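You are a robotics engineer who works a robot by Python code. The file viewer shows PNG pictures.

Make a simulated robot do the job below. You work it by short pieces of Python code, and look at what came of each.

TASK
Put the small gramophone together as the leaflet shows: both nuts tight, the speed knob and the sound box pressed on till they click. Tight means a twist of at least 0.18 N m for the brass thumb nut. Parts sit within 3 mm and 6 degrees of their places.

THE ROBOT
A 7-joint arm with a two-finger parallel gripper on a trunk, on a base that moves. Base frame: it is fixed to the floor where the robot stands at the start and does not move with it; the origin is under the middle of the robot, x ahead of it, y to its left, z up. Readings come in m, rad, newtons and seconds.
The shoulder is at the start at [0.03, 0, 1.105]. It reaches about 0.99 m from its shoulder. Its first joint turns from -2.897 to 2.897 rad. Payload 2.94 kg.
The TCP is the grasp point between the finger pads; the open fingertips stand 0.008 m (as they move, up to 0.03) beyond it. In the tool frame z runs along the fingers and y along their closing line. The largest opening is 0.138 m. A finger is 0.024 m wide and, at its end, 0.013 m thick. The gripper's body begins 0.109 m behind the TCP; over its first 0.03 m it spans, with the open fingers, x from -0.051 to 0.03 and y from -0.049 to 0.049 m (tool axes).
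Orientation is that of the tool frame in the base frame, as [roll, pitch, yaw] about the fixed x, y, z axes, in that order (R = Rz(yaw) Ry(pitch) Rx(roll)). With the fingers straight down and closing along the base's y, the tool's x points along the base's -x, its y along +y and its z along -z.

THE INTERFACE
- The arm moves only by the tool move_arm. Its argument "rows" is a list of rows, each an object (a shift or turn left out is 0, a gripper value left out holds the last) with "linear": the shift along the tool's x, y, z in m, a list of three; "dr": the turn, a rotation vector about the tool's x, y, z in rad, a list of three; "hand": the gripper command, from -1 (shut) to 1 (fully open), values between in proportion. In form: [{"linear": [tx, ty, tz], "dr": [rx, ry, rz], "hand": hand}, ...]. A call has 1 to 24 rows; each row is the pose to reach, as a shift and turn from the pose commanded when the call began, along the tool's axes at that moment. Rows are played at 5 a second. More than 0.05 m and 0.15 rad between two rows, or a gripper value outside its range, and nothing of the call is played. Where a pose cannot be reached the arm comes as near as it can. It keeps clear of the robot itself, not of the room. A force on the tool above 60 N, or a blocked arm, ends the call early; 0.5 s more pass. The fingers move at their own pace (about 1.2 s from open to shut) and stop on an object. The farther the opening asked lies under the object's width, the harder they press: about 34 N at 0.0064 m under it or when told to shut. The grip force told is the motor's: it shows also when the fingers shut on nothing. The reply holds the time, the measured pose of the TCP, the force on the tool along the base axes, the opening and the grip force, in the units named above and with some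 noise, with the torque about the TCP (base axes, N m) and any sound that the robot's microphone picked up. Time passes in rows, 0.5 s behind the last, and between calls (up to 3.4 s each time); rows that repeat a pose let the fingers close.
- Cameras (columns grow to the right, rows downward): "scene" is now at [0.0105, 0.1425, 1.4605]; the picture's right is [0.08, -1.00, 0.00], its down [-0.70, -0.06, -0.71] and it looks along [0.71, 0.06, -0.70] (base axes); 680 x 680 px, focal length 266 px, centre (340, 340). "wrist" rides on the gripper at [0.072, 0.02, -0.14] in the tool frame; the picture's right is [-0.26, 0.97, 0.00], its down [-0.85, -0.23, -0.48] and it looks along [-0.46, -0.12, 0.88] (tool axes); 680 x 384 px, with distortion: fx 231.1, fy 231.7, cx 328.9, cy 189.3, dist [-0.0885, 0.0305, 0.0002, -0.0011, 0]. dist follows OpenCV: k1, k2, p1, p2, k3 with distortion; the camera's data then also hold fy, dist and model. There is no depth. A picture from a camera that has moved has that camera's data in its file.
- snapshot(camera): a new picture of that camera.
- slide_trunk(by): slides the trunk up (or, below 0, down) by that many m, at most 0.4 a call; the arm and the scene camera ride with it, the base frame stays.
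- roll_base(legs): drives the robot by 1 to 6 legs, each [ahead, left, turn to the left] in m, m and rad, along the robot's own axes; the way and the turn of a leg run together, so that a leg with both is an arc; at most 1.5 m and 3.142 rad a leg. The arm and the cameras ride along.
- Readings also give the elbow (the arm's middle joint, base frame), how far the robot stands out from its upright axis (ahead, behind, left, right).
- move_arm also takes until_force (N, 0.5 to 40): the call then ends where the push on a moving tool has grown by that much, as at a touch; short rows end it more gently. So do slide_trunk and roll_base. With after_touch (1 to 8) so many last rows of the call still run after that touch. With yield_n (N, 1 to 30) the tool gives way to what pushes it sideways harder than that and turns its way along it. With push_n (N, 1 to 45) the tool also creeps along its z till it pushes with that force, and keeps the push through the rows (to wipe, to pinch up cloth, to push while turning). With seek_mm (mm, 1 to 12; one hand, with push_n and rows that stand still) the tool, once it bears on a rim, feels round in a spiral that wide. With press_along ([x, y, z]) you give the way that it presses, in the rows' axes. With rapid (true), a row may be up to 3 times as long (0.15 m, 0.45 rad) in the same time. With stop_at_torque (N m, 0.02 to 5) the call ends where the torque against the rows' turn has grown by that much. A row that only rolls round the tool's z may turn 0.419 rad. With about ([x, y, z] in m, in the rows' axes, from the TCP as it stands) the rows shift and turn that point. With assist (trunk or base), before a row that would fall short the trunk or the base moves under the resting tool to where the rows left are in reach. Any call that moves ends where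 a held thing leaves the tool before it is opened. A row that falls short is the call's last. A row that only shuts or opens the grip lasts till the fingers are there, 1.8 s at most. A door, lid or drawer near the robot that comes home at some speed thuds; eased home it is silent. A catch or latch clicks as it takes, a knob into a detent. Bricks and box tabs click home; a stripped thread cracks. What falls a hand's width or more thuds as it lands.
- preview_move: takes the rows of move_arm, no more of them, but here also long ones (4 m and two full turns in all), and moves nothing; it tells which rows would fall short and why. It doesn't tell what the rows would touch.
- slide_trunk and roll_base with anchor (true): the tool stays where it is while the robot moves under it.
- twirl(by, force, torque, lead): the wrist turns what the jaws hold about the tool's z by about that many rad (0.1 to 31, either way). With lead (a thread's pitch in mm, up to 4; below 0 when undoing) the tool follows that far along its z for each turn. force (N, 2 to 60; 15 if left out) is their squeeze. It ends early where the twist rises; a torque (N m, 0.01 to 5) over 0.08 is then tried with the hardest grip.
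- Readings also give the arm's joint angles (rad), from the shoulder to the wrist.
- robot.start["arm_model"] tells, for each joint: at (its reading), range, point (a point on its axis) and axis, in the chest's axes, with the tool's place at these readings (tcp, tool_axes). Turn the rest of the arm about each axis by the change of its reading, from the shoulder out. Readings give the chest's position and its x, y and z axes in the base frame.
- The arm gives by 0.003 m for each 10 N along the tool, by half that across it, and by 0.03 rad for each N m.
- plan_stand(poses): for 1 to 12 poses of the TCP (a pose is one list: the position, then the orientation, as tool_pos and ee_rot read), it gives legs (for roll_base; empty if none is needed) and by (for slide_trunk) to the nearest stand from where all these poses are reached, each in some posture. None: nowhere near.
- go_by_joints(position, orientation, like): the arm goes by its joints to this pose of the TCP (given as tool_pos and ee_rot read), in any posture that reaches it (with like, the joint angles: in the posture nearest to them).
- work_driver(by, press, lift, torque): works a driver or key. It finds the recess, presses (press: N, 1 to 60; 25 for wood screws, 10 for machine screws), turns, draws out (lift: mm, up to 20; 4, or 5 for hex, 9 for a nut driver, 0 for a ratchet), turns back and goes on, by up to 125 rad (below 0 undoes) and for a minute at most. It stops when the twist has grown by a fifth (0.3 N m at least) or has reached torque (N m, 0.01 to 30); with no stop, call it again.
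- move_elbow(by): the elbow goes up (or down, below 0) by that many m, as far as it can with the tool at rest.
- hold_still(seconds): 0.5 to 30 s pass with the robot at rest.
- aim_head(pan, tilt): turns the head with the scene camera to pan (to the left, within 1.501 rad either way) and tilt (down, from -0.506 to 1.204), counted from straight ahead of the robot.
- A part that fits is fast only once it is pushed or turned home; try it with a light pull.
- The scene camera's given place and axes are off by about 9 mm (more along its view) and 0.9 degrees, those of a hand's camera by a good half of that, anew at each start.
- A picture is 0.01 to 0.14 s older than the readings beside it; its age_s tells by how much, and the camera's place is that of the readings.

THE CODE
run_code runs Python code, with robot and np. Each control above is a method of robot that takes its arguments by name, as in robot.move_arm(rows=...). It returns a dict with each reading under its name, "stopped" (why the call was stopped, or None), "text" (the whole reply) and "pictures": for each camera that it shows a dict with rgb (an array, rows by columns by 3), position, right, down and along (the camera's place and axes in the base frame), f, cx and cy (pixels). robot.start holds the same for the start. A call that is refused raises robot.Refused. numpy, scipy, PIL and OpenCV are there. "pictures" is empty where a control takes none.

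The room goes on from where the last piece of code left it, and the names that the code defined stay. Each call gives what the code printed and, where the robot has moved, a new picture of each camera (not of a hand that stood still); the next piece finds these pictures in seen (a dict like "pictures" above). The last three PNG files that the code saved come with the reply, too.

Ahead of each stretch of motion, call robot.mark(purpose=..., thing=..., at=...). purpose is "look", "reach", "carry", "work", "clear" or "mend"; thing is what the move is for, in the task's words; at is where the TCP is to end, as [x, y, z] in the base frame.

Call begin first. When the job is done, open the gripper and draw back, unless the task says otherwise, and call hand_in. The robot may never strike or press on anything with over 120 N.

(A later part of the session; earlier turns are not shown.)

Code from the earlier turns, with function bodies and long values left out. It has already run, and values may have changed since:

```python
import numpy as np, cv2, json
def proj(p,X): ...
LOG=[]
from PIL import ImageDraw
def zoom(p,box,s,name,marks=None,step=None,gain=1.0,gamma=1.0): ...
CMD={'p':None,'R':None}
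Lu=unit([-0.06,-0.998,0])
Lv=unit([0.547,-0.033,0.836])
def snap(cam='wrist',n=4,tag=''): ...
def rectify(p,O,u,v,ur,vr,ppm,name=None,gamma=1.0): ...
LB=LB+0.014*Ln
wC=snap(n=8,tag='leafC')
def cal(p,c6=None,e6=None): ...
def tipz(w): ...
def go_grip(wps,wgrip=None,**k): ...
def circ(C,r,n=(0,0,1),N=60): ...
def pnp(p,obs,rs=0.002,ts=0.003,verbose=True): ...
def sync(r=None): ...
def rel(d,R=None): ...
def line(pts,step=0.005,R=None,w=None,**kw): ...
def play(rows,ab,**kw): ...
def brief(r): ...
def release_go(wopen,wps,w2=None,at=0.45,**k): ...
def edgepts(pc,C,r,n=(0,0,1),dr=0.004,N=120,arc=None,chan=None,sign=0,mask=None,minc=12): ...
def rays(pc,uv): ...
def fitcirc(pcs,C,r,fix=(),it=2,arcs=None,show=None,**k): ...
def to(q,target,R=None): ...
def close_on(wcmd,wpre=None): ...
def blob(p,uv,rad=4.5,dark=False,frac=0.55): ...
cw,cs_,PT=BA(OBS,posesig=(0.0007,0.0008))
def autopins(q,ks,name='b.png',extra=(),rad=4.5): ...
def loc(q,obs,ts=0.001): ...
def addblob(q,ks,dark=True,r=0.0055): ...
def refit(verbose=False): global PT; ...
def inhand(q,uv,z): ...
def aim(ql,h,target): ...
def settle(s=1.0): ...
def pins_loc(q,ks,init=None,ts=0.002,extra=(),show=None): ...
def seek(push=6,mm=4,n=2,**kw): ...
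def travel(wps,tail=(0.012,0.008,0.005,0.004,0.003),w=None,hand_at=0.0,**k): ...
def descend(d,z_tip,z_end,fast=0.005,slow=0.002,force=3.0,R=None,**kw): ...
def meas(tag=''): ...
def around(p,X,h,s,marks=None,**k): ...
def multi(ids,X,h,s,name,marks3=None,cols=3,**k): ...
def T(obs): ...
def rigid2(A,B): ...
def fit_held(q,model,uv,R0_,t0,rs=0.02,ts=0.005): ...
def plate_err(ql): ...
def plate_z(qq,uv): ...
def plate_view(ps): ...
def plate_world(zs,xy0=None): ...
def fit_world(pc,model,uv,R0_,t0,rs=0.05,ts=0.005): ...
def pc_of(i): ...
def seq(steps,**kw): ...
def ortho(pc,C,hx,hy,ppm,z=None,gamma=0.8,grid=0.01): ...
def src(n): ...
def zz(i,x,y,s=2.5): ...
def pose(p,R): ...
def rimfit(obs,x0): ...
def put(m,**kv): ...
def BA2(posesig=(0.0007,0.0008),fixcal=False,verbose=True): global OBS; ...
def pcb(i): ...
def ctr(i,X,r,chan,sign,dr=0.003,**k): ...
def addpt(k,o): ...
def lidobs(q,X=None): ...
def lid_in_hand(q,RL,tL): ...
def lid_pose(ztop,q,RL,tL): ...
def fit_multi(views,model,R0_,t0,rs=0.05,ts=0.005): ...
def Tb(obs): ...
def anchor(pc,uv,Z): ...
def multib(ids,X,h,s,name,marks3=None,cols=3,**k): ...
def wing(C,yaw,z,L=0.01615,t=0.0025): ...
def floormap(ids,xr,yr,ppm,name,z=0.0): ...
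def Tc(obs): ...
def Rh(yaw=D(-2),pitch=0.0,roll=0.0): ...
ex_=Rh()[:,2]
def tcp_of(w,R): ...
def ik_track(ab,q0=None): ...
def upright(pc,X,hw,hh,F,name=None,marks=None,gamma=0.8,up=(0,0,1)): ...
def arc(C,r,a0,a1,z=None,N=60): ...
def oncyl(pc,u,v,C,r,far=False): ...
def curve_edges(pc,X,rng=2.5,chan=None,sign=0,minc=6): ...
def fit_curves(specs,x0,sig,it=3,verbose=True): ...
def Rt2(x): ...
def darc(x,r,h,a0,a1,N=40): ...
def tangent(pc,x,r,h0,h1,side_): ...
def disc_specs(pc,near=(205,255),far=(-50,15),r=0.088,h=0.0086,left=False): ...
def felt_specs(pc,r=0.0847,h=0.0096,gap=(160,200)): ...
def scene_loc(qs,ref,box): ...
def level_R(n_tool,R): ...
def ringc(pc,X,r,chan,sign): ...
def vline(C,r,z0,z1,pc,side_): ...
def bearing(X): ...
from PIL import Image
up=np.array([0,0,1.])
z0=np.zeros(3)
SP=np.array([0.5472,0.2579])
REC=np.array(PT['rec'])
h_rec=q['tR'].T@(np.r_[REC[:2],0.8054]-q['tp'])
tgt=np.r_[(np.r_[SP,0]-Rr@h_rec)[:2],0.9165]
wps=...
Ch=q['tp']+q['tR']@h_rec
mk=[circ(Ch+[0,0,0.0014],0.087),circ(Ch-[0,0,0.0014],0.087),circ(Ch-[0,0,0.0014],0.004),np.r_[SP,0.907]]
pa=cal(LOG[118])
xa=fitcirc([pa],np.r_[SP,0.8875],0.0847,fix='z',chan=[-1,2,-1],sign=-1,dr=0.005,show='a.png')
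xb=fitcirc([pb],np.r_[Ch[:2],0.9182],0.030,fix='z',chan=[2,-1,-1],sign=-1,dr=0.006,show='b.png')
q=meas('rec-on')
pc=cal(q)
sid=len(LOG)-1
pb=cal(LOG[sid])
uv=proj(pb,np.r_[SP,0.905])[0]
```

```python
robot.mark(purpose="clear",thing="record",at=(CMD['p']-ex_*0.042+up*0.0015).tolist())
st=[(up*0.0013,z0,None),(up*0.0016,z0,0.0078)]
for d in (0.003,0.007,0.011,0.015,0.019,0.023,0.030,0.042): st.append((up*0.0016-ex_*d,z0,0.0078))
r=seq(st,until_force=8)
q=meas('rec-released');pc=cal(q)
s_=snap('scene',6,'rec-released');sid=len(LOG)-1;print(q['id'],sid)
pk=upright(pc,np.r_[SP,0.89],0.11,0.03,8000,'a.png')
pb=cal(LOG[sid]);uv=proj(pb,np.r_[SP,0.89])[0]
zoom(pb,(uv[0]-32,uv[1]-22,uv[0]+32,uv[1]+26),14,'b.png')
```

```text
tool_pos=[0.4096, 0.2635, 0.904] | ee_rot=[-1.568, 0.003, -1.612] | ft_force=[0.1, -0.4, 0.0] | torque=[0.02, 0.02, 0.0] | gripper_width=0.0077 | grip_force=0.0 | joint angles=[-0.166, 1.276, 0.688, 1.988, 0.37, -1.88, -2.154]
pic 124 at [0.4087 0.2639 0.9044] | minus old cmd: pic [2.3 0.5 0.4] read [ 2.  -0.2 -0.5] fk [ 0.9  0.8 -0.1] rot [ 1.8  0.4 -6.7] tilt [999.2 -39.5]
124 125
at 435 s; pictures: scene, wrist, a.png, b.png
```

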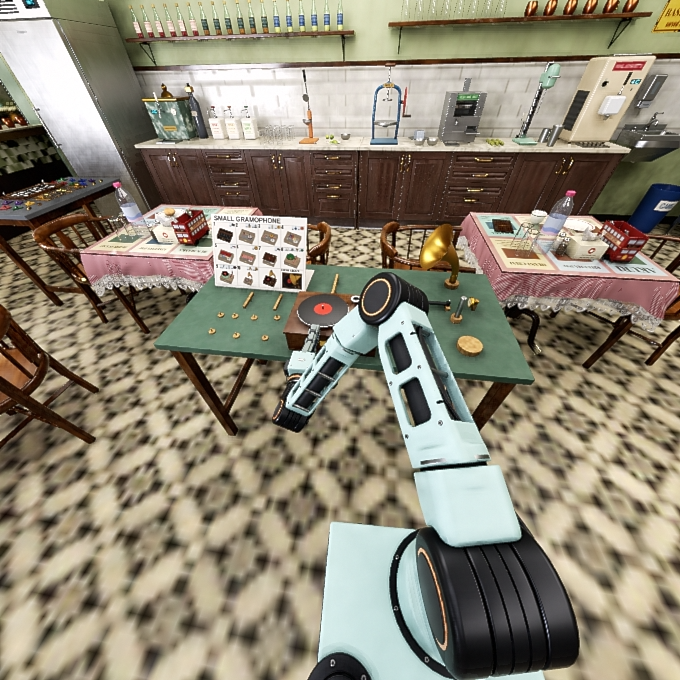

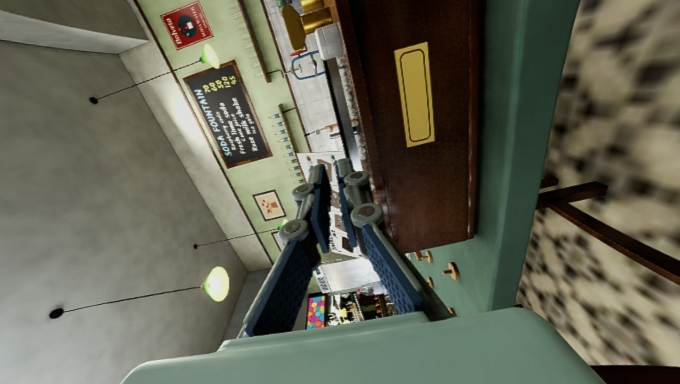

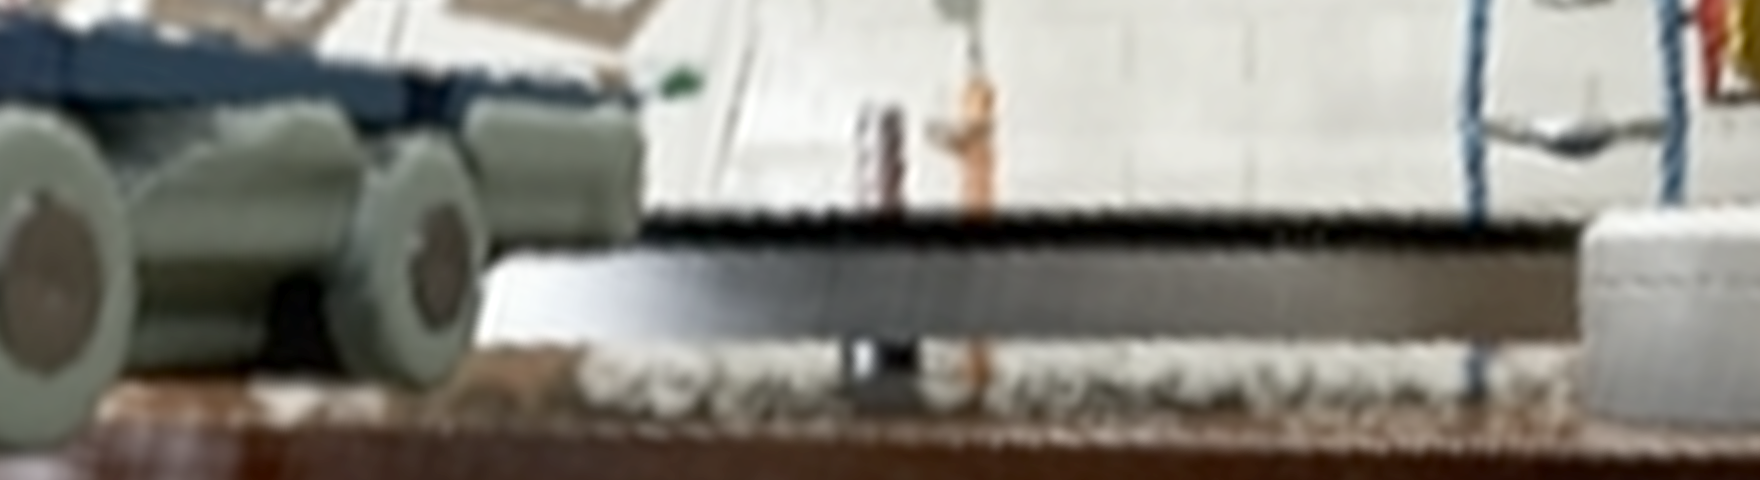

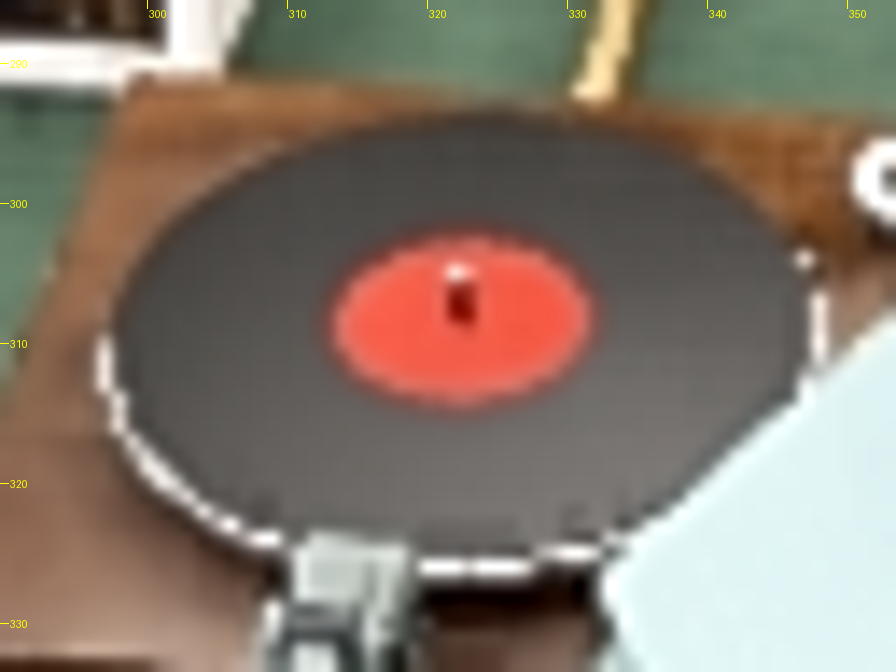

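```python
rectify(wC,LB,Lu,Lv,(0.0,0.205),(-0.003,0.108),8500,'a.png')
rectify(wC,LB,Lu,Lv,(0.2,0.41),(-0.003,0.108),8500,'b.png')
for i,p in enumerate(LOG):
    if p.get('rgb') is not None and p['rgb'].shape[0]==384:
        try:
            pc_=pcb(i)
        except Exception as e:
            pc_=cal(p)
        X=LB+Lu*0.3+Lv*0.05
        uv=proj(pc_,X)[0];d=np.linalg.norm(X-pc_['position'])
        if 0<uv[0]<680 and 0<uv[1]<384 and (X-pc_['position'])@pc_['along']>0: print(i,np.round(uv),round(d,3),end=' | ')
```

```text
1 [461. 246.] 0.755 | 3 [305. 248.] 0.661 | 8 [231.  93.] 0.191 | 10 [275. 264.] 0.452 | 11 [239. 365.] 0.549 | 18 [504. 264.] 0.452 | 19 [512. 272.] 0.445 | 20 [511. 272.] 0.445 | 21 [547. 313.] 0.415 | 22 [186. 273.] 0.433 | 23 [144. 329.] 0.387 | 24 [614. 281.] 0.548 | 25 [631. 292.] 0.542 | 27 [48. 97.] 0.308 | 29 [204. 287.] 0.462 | 30 [193. 299.] 0.449 | 31 [194. 299.] 0.449 | 32 [196. 299.] 0.451 | 33 [173. 340.] 0.421 | 36 [275. 347.] 0.588 | 40 [253. 341.] 0.538 | 41 [241. 383.] 0.513 | 42 [168. 251.] 0.316 | 43 [154. 267.] 0.302 | 44 [243. 326.] 0.507 | 45 [239. 339.] 0.495 | 46 [231. 361.] 0.48 | 47 [302. 375.] 0.485 | 48 [302. 379.] 0.483 | 51 [226. 317.] 0.491 | 52 [213. 347.] 0.467 | 53 [175. 188.] 0.23 | 54 [153. 204.] 0.212 | 55 [235. 321.] 0.55 | 56 [222. 360.] 0.52 | 57 [222. 359.] 0.52 | 58 [222. 358.] 0.521 | 59 [222. 361.] 0.52 | 60 [223. 363.] 0.52 | 65 [516. 305.] 0.427 | 71 [442. 351.] 0.568 | 72 [445. 363.] 0.563 | 73 [449. 370.] 0.559 | 79 [501. 291.] 0.576 | 81 [508. 308.] 0.565 | 82 [519. 321.] 0.554 | 83 [518. 322.] 0.554 | 84 [ 96. 304.] 0.405 | 86 [ 55. 340.] 0.391 | 87 [218. 337.] 0.606 | 88 [211. 353.] 0.597 | 89 [209. 359.] 0.591 | 90 [208. 360.] 0.591 | 91 [209. 359.] 0.592 | 94 [288. 345.] 0.53 | 95 [287. 355.] 0.524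 | 98 [252. 325.] 0.614 | 99 [248. 336.] 0.602 | 100 [245. 350.] 0.591 | 101 [252. 324.] 0.615 | 103 [102. 338.] 0.869 | 104 [388. 266.] 0.86 | 105 [366. 272.] 0.843 | 106 [368. 281.] 0.819 | 107 [367. 281.] 0.819 | 108 [376. 279.] 0.819 | 110 [393. 197.] 0.596 | 112 [385. 199.] 0.594 | 114 [385. 200.] 0.594 | 116 [379. 190.] 0.636 | 117 [375. 305.] 1.004 | 119 [376. 313.] 0.986 | 120 [390. 197.] 0.601 | 122 [384. 198.] 0.599 | 124 [382. 191.] 0.633 |
at 435 s; pictures: a.png, b.png
```

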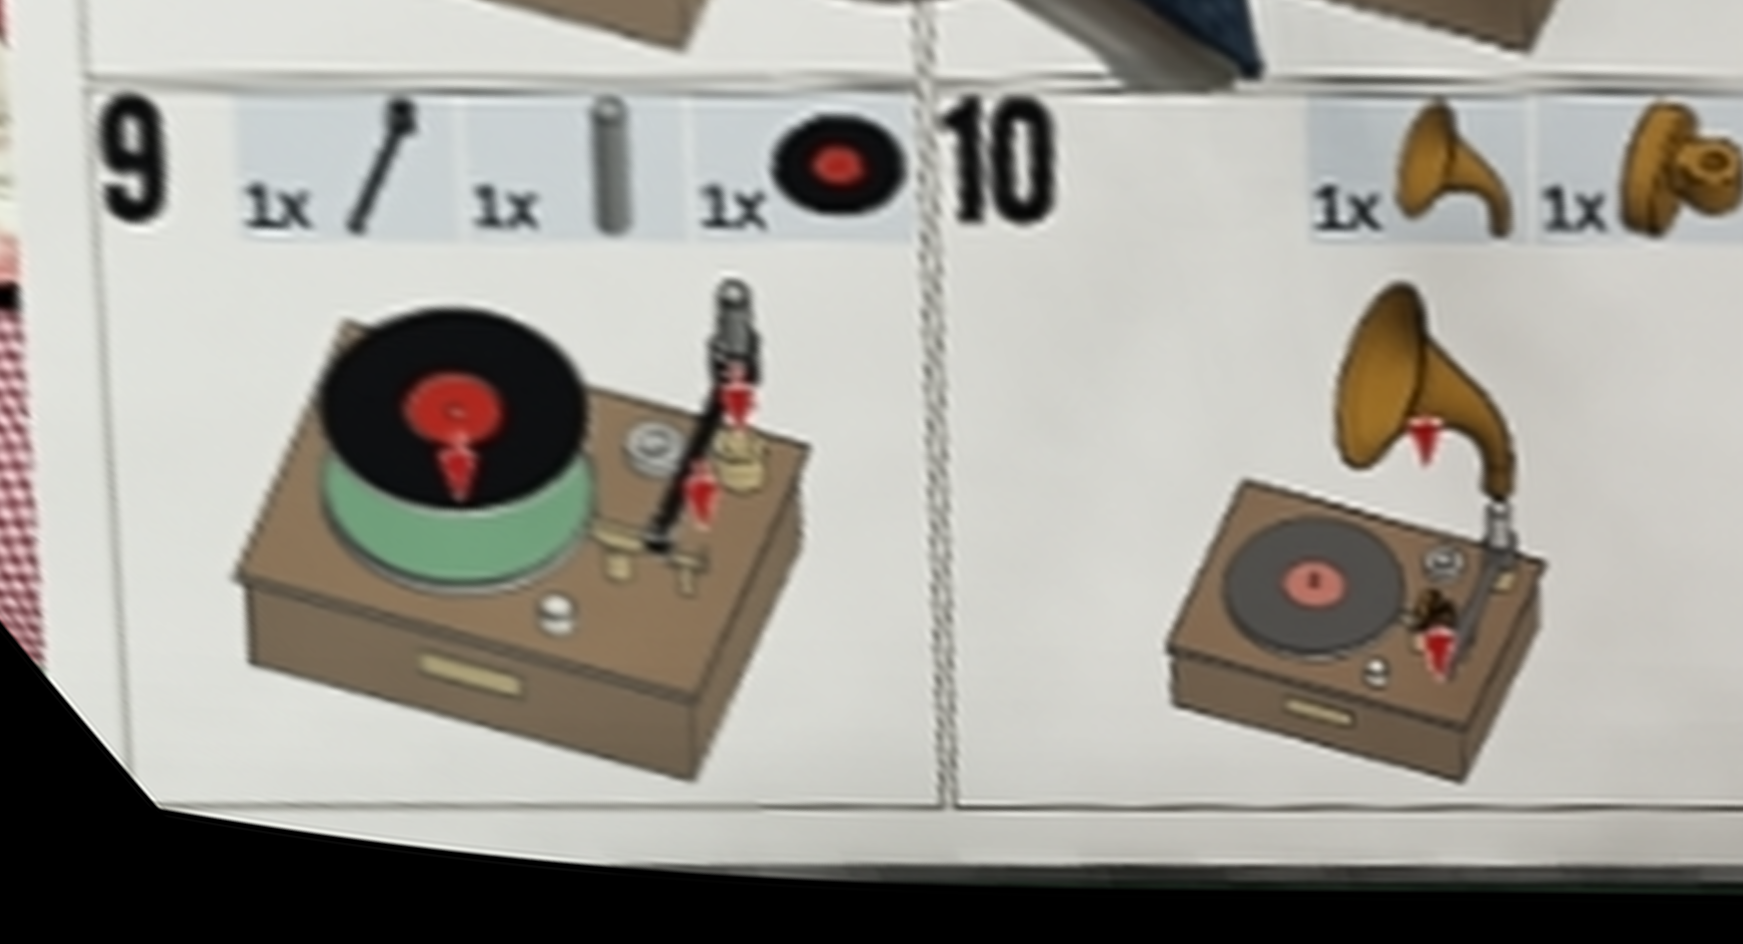

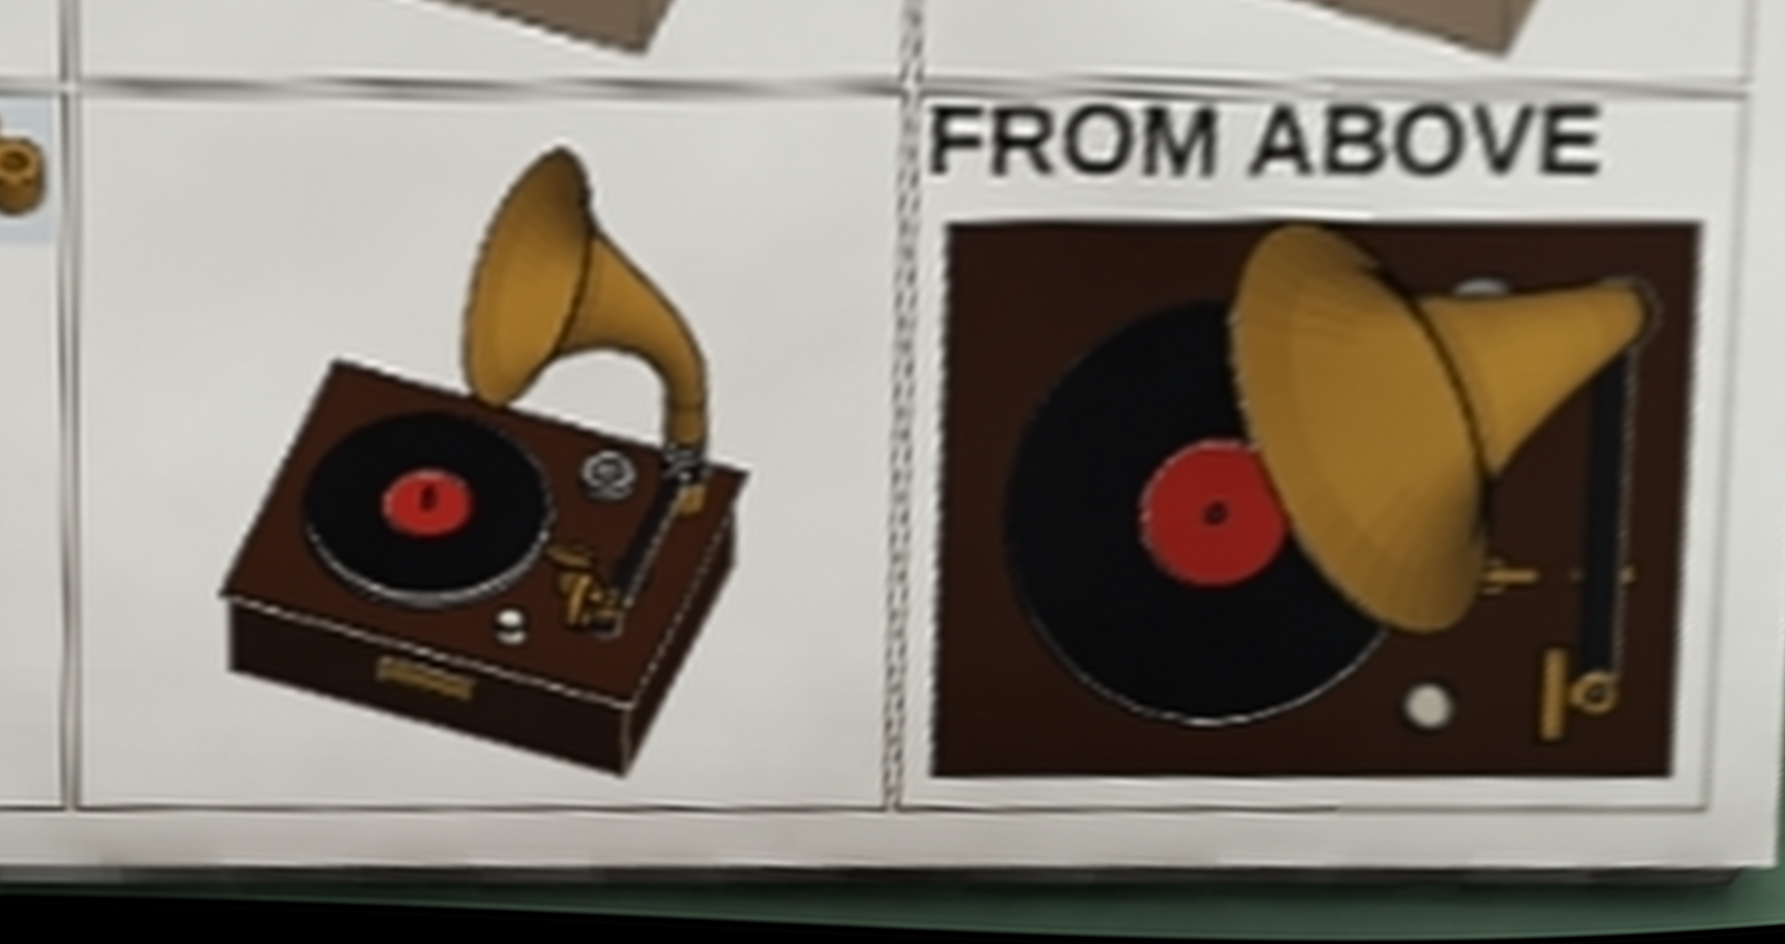

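```python
import cv2
imb=np.array(Image.open('b.png'))
src=np.float32([[947,224],[1701,223],[1670,775],[932,775]])
ppm=4500;W,Hh=0.3092,0.2285;mx=60
dst=np.float32([[mx,mx],[mx+W*ppm,mx],[mx+W*ppm,mx+Hh*ppm],[mx,mx+Hh*ppm]])
Hm=cv2.getPerspectiveTransform(src,dst)
top=cv2.warpPerspective(imb,Hm,(int(W*ppm+2*mx),int(Hh*ppm+2*mx)),flags=cv2.INTER_CUBIC)
top=(255*(top/255.)**0.7).astype(np.uint8)
Image.fromarray(top).save('c.png')
```

```text
at 435 s; pictures: c.png
```

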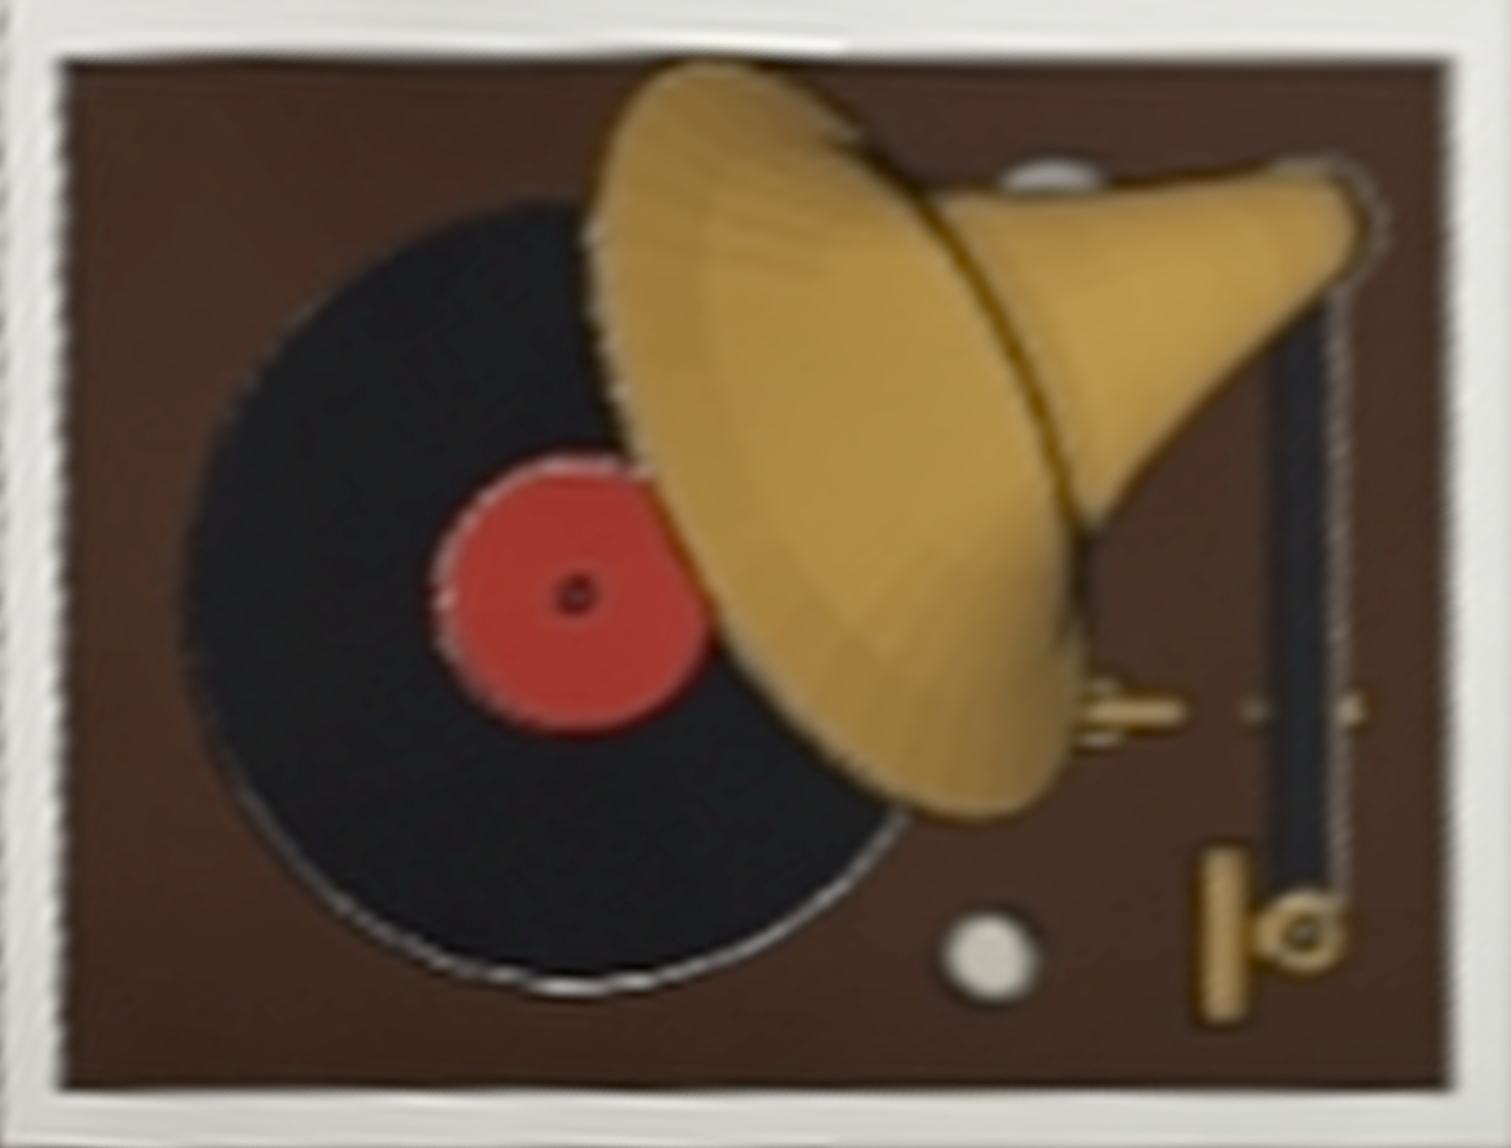

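```python
def best_views(X,n=8,ids=None,maxd=0.6):
    out=[]
    for i,p in enumerate(LOG):
        if ids is not None and i not in ids: continue
        if p['rgb'].shape[0]!=384: continue
        try: pc_=pcb(i)
        except Exception: pc_=cal(p)
        v=np.array(X)-pc_['position'];d=np.linalg.norm(v)
        if v@pc_['along']<0.3*d: continue
        uv=proj(pc_,X)[0]
        if 10<uv[0]<670 and 5<uv[1]<379 and d<maxd: out.append((round(d,3),i,tuple(np.round(uv).astype(int)),int(np.degrees(np.arctan2(v[1],v[0]))),int(np.degrees(np.arcsin(v[2]/d)))))
    return sorted(out)[:n]
def PC(i):
    try: return pcb(i)
    except Exception: return cal(LOG[i])
for k,X in dict(post=PT['ptop'],ring=PT['ring'],sb=PT['sbc'],hfoot=[0.886,-0.264,0.81]).items():
    print(k,[(d,i,az,el) for d,i,uv,az,el in best_views(X,16)])
```

```text
post [(np.float64(0.281), 68, -60, -55), (np.float64(0.404), 106, -17, 13), (np.float64(0.404), 107, -17, 13), (np.float64(0.41), 119, 12, 14), (np.float64(0.424), 74, -87, -17), (np.float64(0.437), 105, -15, 12), (np.float64(0.439), 117, 11, 13), (np.float64(0.47), 25, -61, -17), (np.float64(0.475), 24, -62, -19)]
ring [(np.float64(0.185), 70, -30, -45), (np.float64(0.198), 97, 29, -56), (np.float64(0.213), 69, -29, -52), (np.float64(0.222), 96, 29, -60), (np.float64(0.315), 82, -33, -46), (np.float64(0.315), 83, -33, -46), (np.float64(0.318), 74, -66, -38), (np.float64(0.329), 73, -30, -37), (np.float64(0.332), 36, -28, -52), (np.float64(0.333), 81, -33, -49), (np.float64(0.337), 72, -30, -39), (np.float64(0.343), 68, 13, -61), (np.float64(0.348), 71, -30, -41), (np.float64(0.356), 79, -33, -51), (np.float64(0.369), 100, -27, -43), (np.float64(0.38), 62, 26, -20)]
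sb [(np.float64(0.346), 70, -71, -23), (np.float64(0.361), 69, -71, -28), (np.float64(0.393), 68, -52, -50), (np.float64(0.462), 119, 3, 3), (np.float64(0.493), 117, 2, 3), (np.float64(0.513), 74, -79, -23), (np.float64(0.563), 26, -58, -18), (np.float64(0.577), 25, -58, -21), (np.float64(0.583), 24, -58, -23)]
hfoot [(np.float64(0.282), 93, -81, -31), (np.float64(0.302), 92, -82, -37), (np.float64(0.403), 70, -45, -20), (np.float64(0.417), 69, -45, -25), (np.float64(0.471), 68, -27, -41), (np.float64(0.523), 82, -44, -27), (np.float64(0.523), 83, -44, -27), (np.float64(0.534), 81, -44, -29), (np.float64(0.55), 79, -44, -31)]
at 435 s; pictures: none, as the robot has not moved
```

```python
def views(ids,X,hw,hh,F,name,marks=None,gamma=0.7,cols=None):
    ims=[];pks=[]
    for i in ids:
        pks.append(upright(PC(i),X,hw,hh,F,'/tmp/_v.png',marks=marks,gamma=gamma));im=Image.open('/tmp/_v.png').copy()
        ImageDraw.Draw(im).text((4,4),str(i),fill=(255,255,0));ims.append(im)
    w_,h_=ims[0].size;cols=cols or max(1,min(len(ims),1900//w_));rws=-(-len(ims)//cols)
    out=Image.new('RGB',(w_*cols,h_*rws))
    for k,im in enumerate(ims): out.paste(im,((k%cols)*w_,(k//cols)*h_))
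    out.save(name)
    def pick(x,y):
        k=int(y//h_)*cols+int(x//w_);return pks[k](x%w_,y%h_)
    return pick
from PIL import ImageDraw
pkp=views([68,106,74,105],np.array(PT['ptop'])-[0,0,0.05],0.033,0.07,7000,'a.png')
pkr=views([70,97,69,96,74,62],np.array(PT['ring'])-[0,0.015,0.012],0.045,0.035,7000,'b.png',gamma=0.5)
pks=views([70,69,68,74,106,105],np.array(PT['sbc'])-[0,0.005,0.008],0.04,0.035,7800,'c.png')
```

```text
at 435 s; pictures: b.png, _v.png, c.png
```

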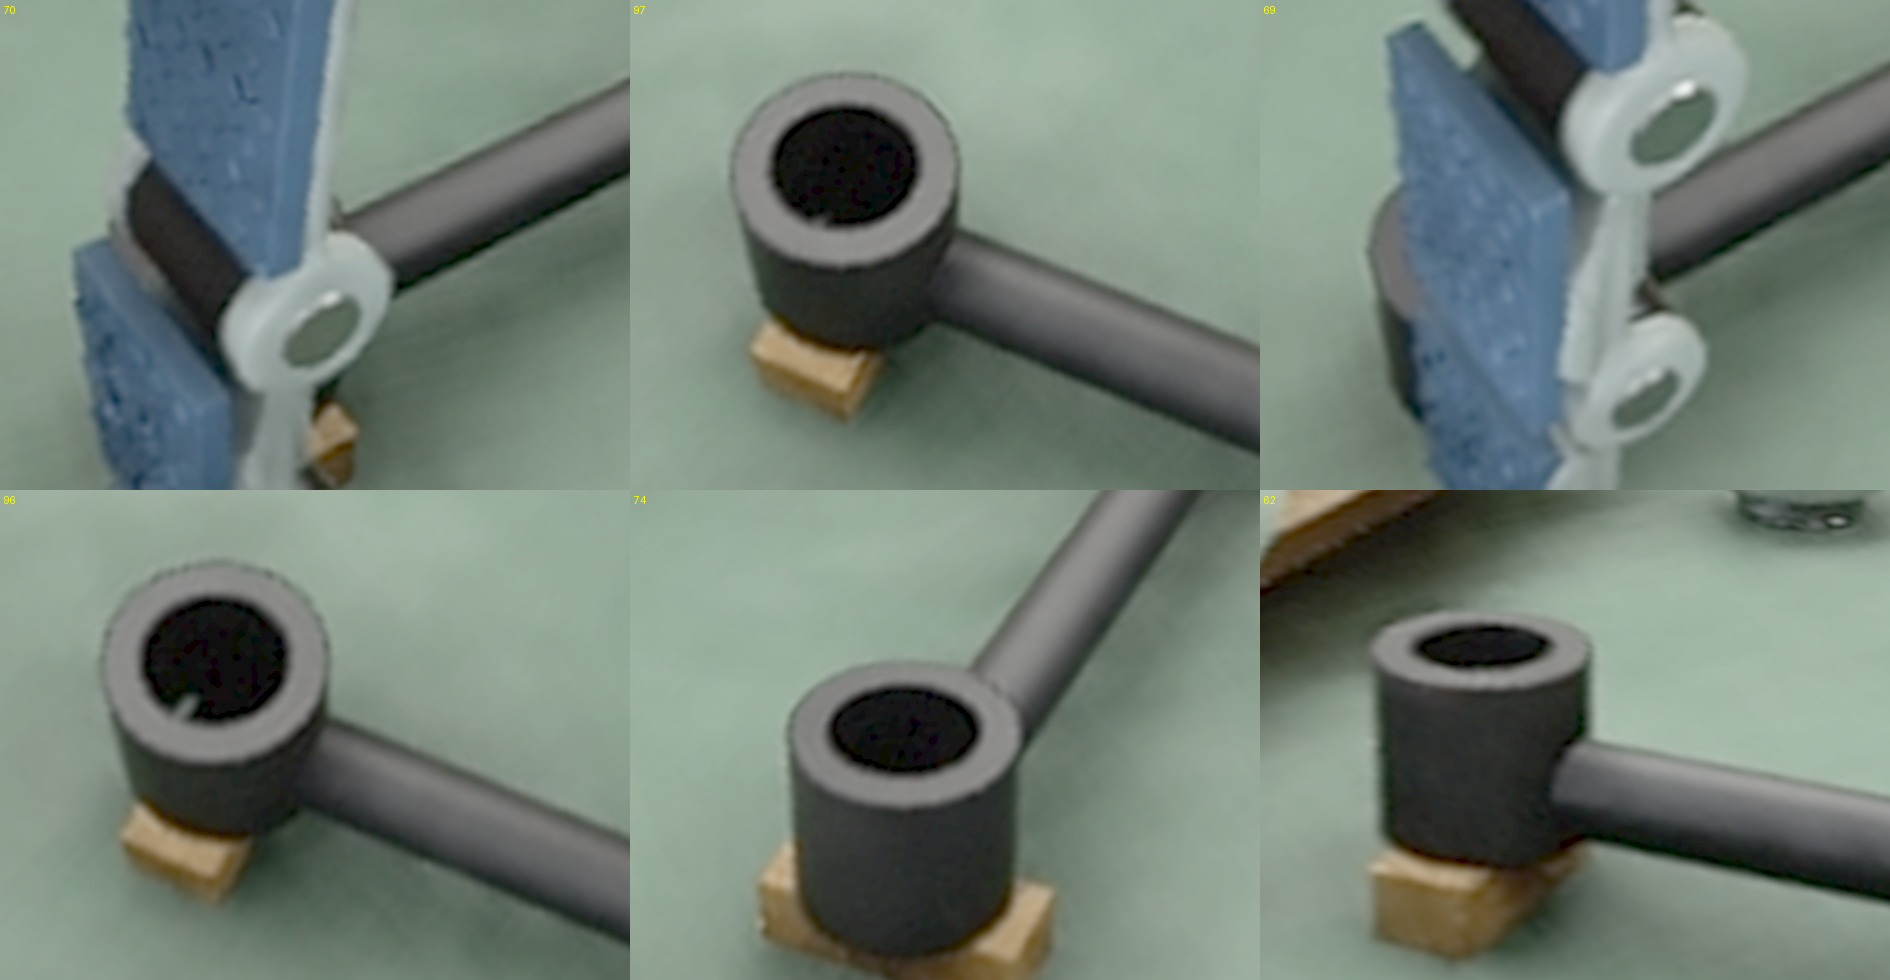

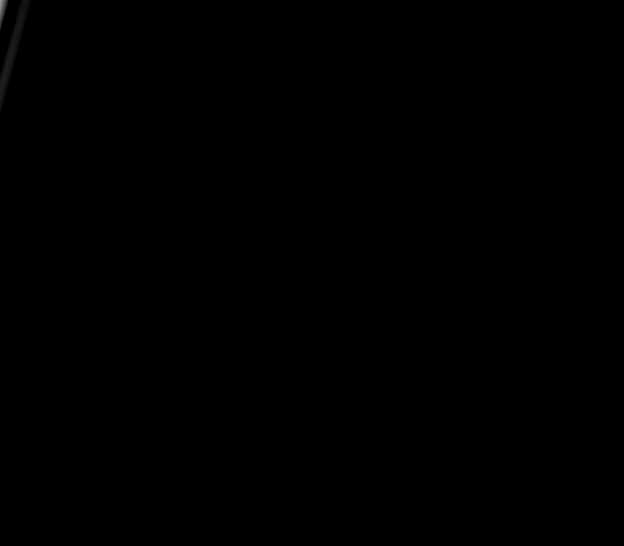

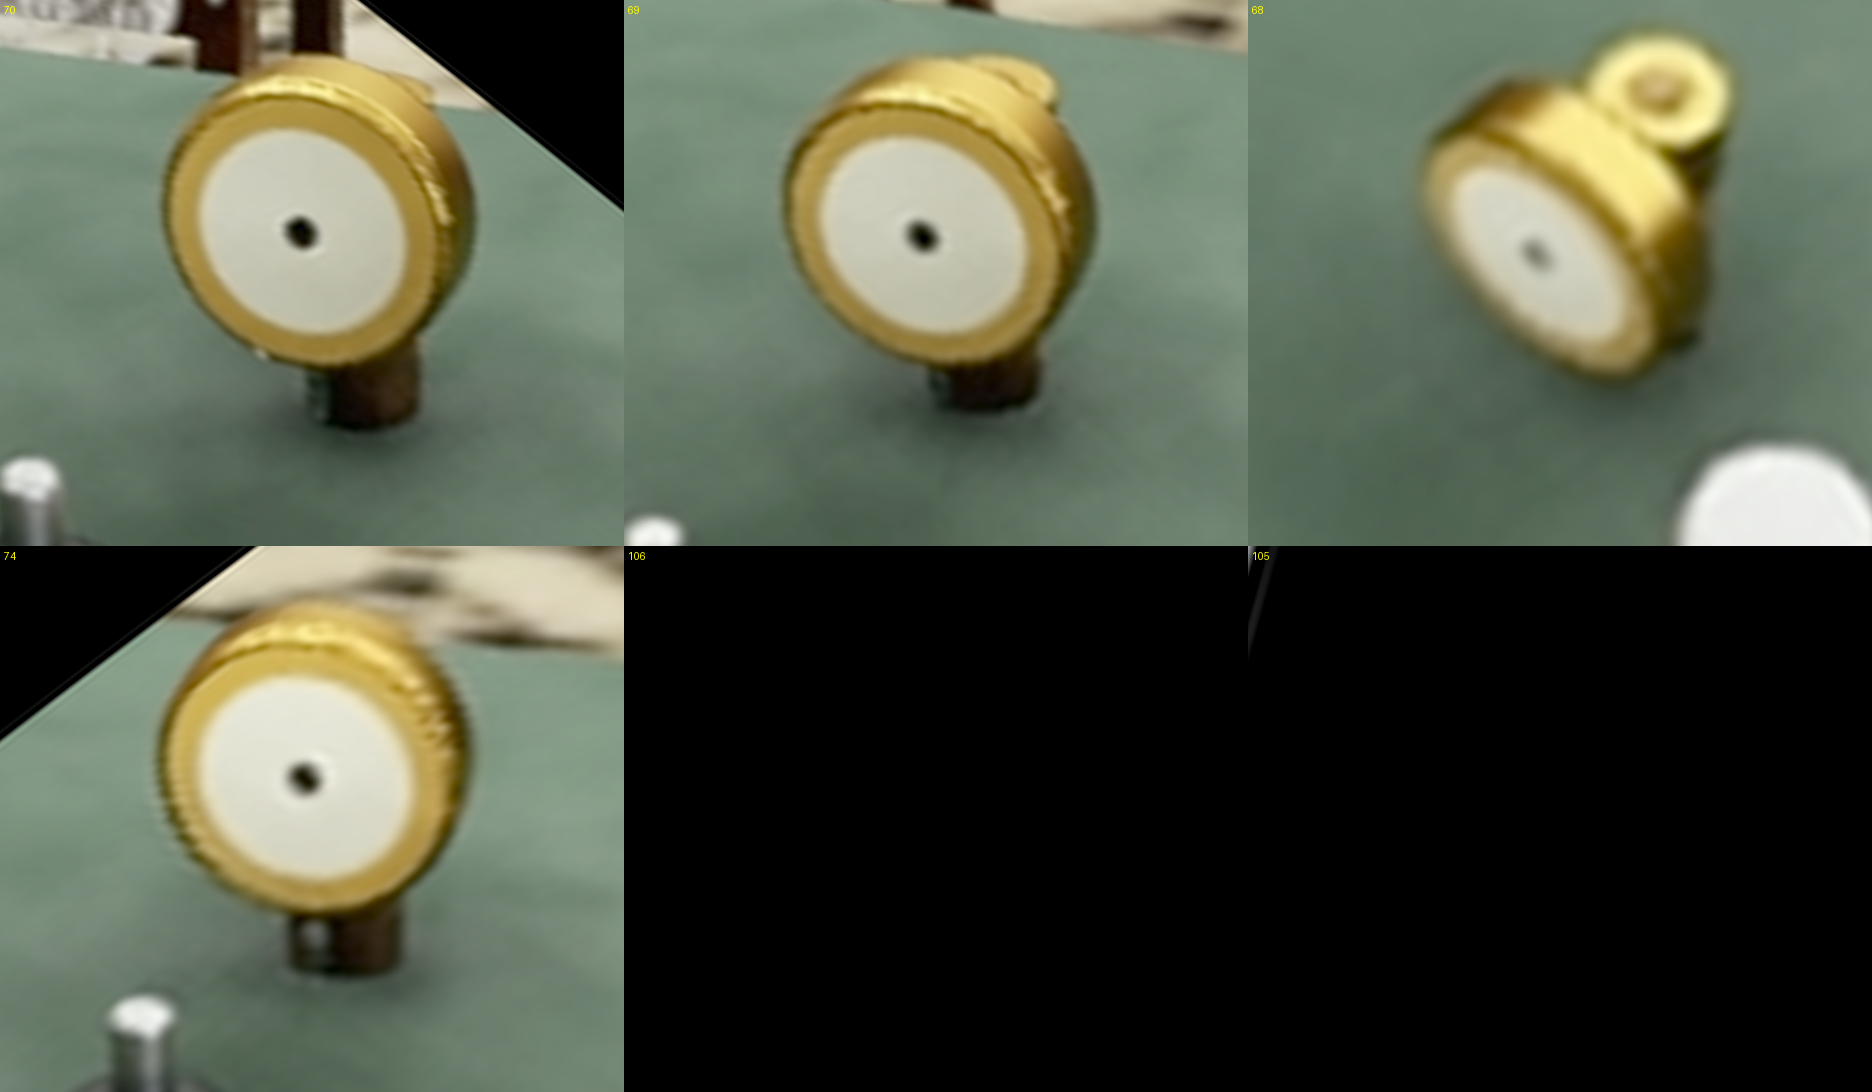

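```python
import os
os.remove('/tmp/_v.png')
def views(ids,X,hw,hh,F,name,marks=None,gamma=0.7,cols=None):
    ims=[];pks=[]
    for i in ids:
        pks.append(upright(PC(i) if isinstance(i,(int,np.integer)) else i,X,hw,hh,F,'/tmp/_v.bmp',marks=marks,gamma=gamma));im=Image.open('/tmp/_v.bmp').copy()
        ImageDraw.Draw(im).text((4,4),str(i if isinstance(i,(int,np.integer)) else i['id']),fill=(255,255,0));ims.append(im)
    w_,h_=ims[0].size;cols=cols or max(1,min(len(ims),1900//w_));rws=-(-len(ims)//cols)
    out=Image.new('RGB',(w_*cols,h_*rws))
    for k,im in enumerate(ims): out.paste(im,((k%cols)*w_,(k//cols)*h_))
    out.save(name)
    def pick(x,y):
        k=int(y//h_)*cols+int(x//w_);return pks[k](x%w_,y%h_)
    return pick
pkp=views([68,106,74,70],np.array(PT['ptop'])-[0,0,0.05],0.033,0.07,7000,'a.png')
pkr=views([70,69,68,74],np.array(PT['apin'])-[0,-0.02,0.015],0.06,0.035,7000,'b.png',gamma=0.6)
pkh=views([93,92,70,68],np.array([0.886,-0.255,0.835]),0.04,0.07,5800,'c.png')
```

```text
at 435 s; pictures: a.png, b.png, c.png
```

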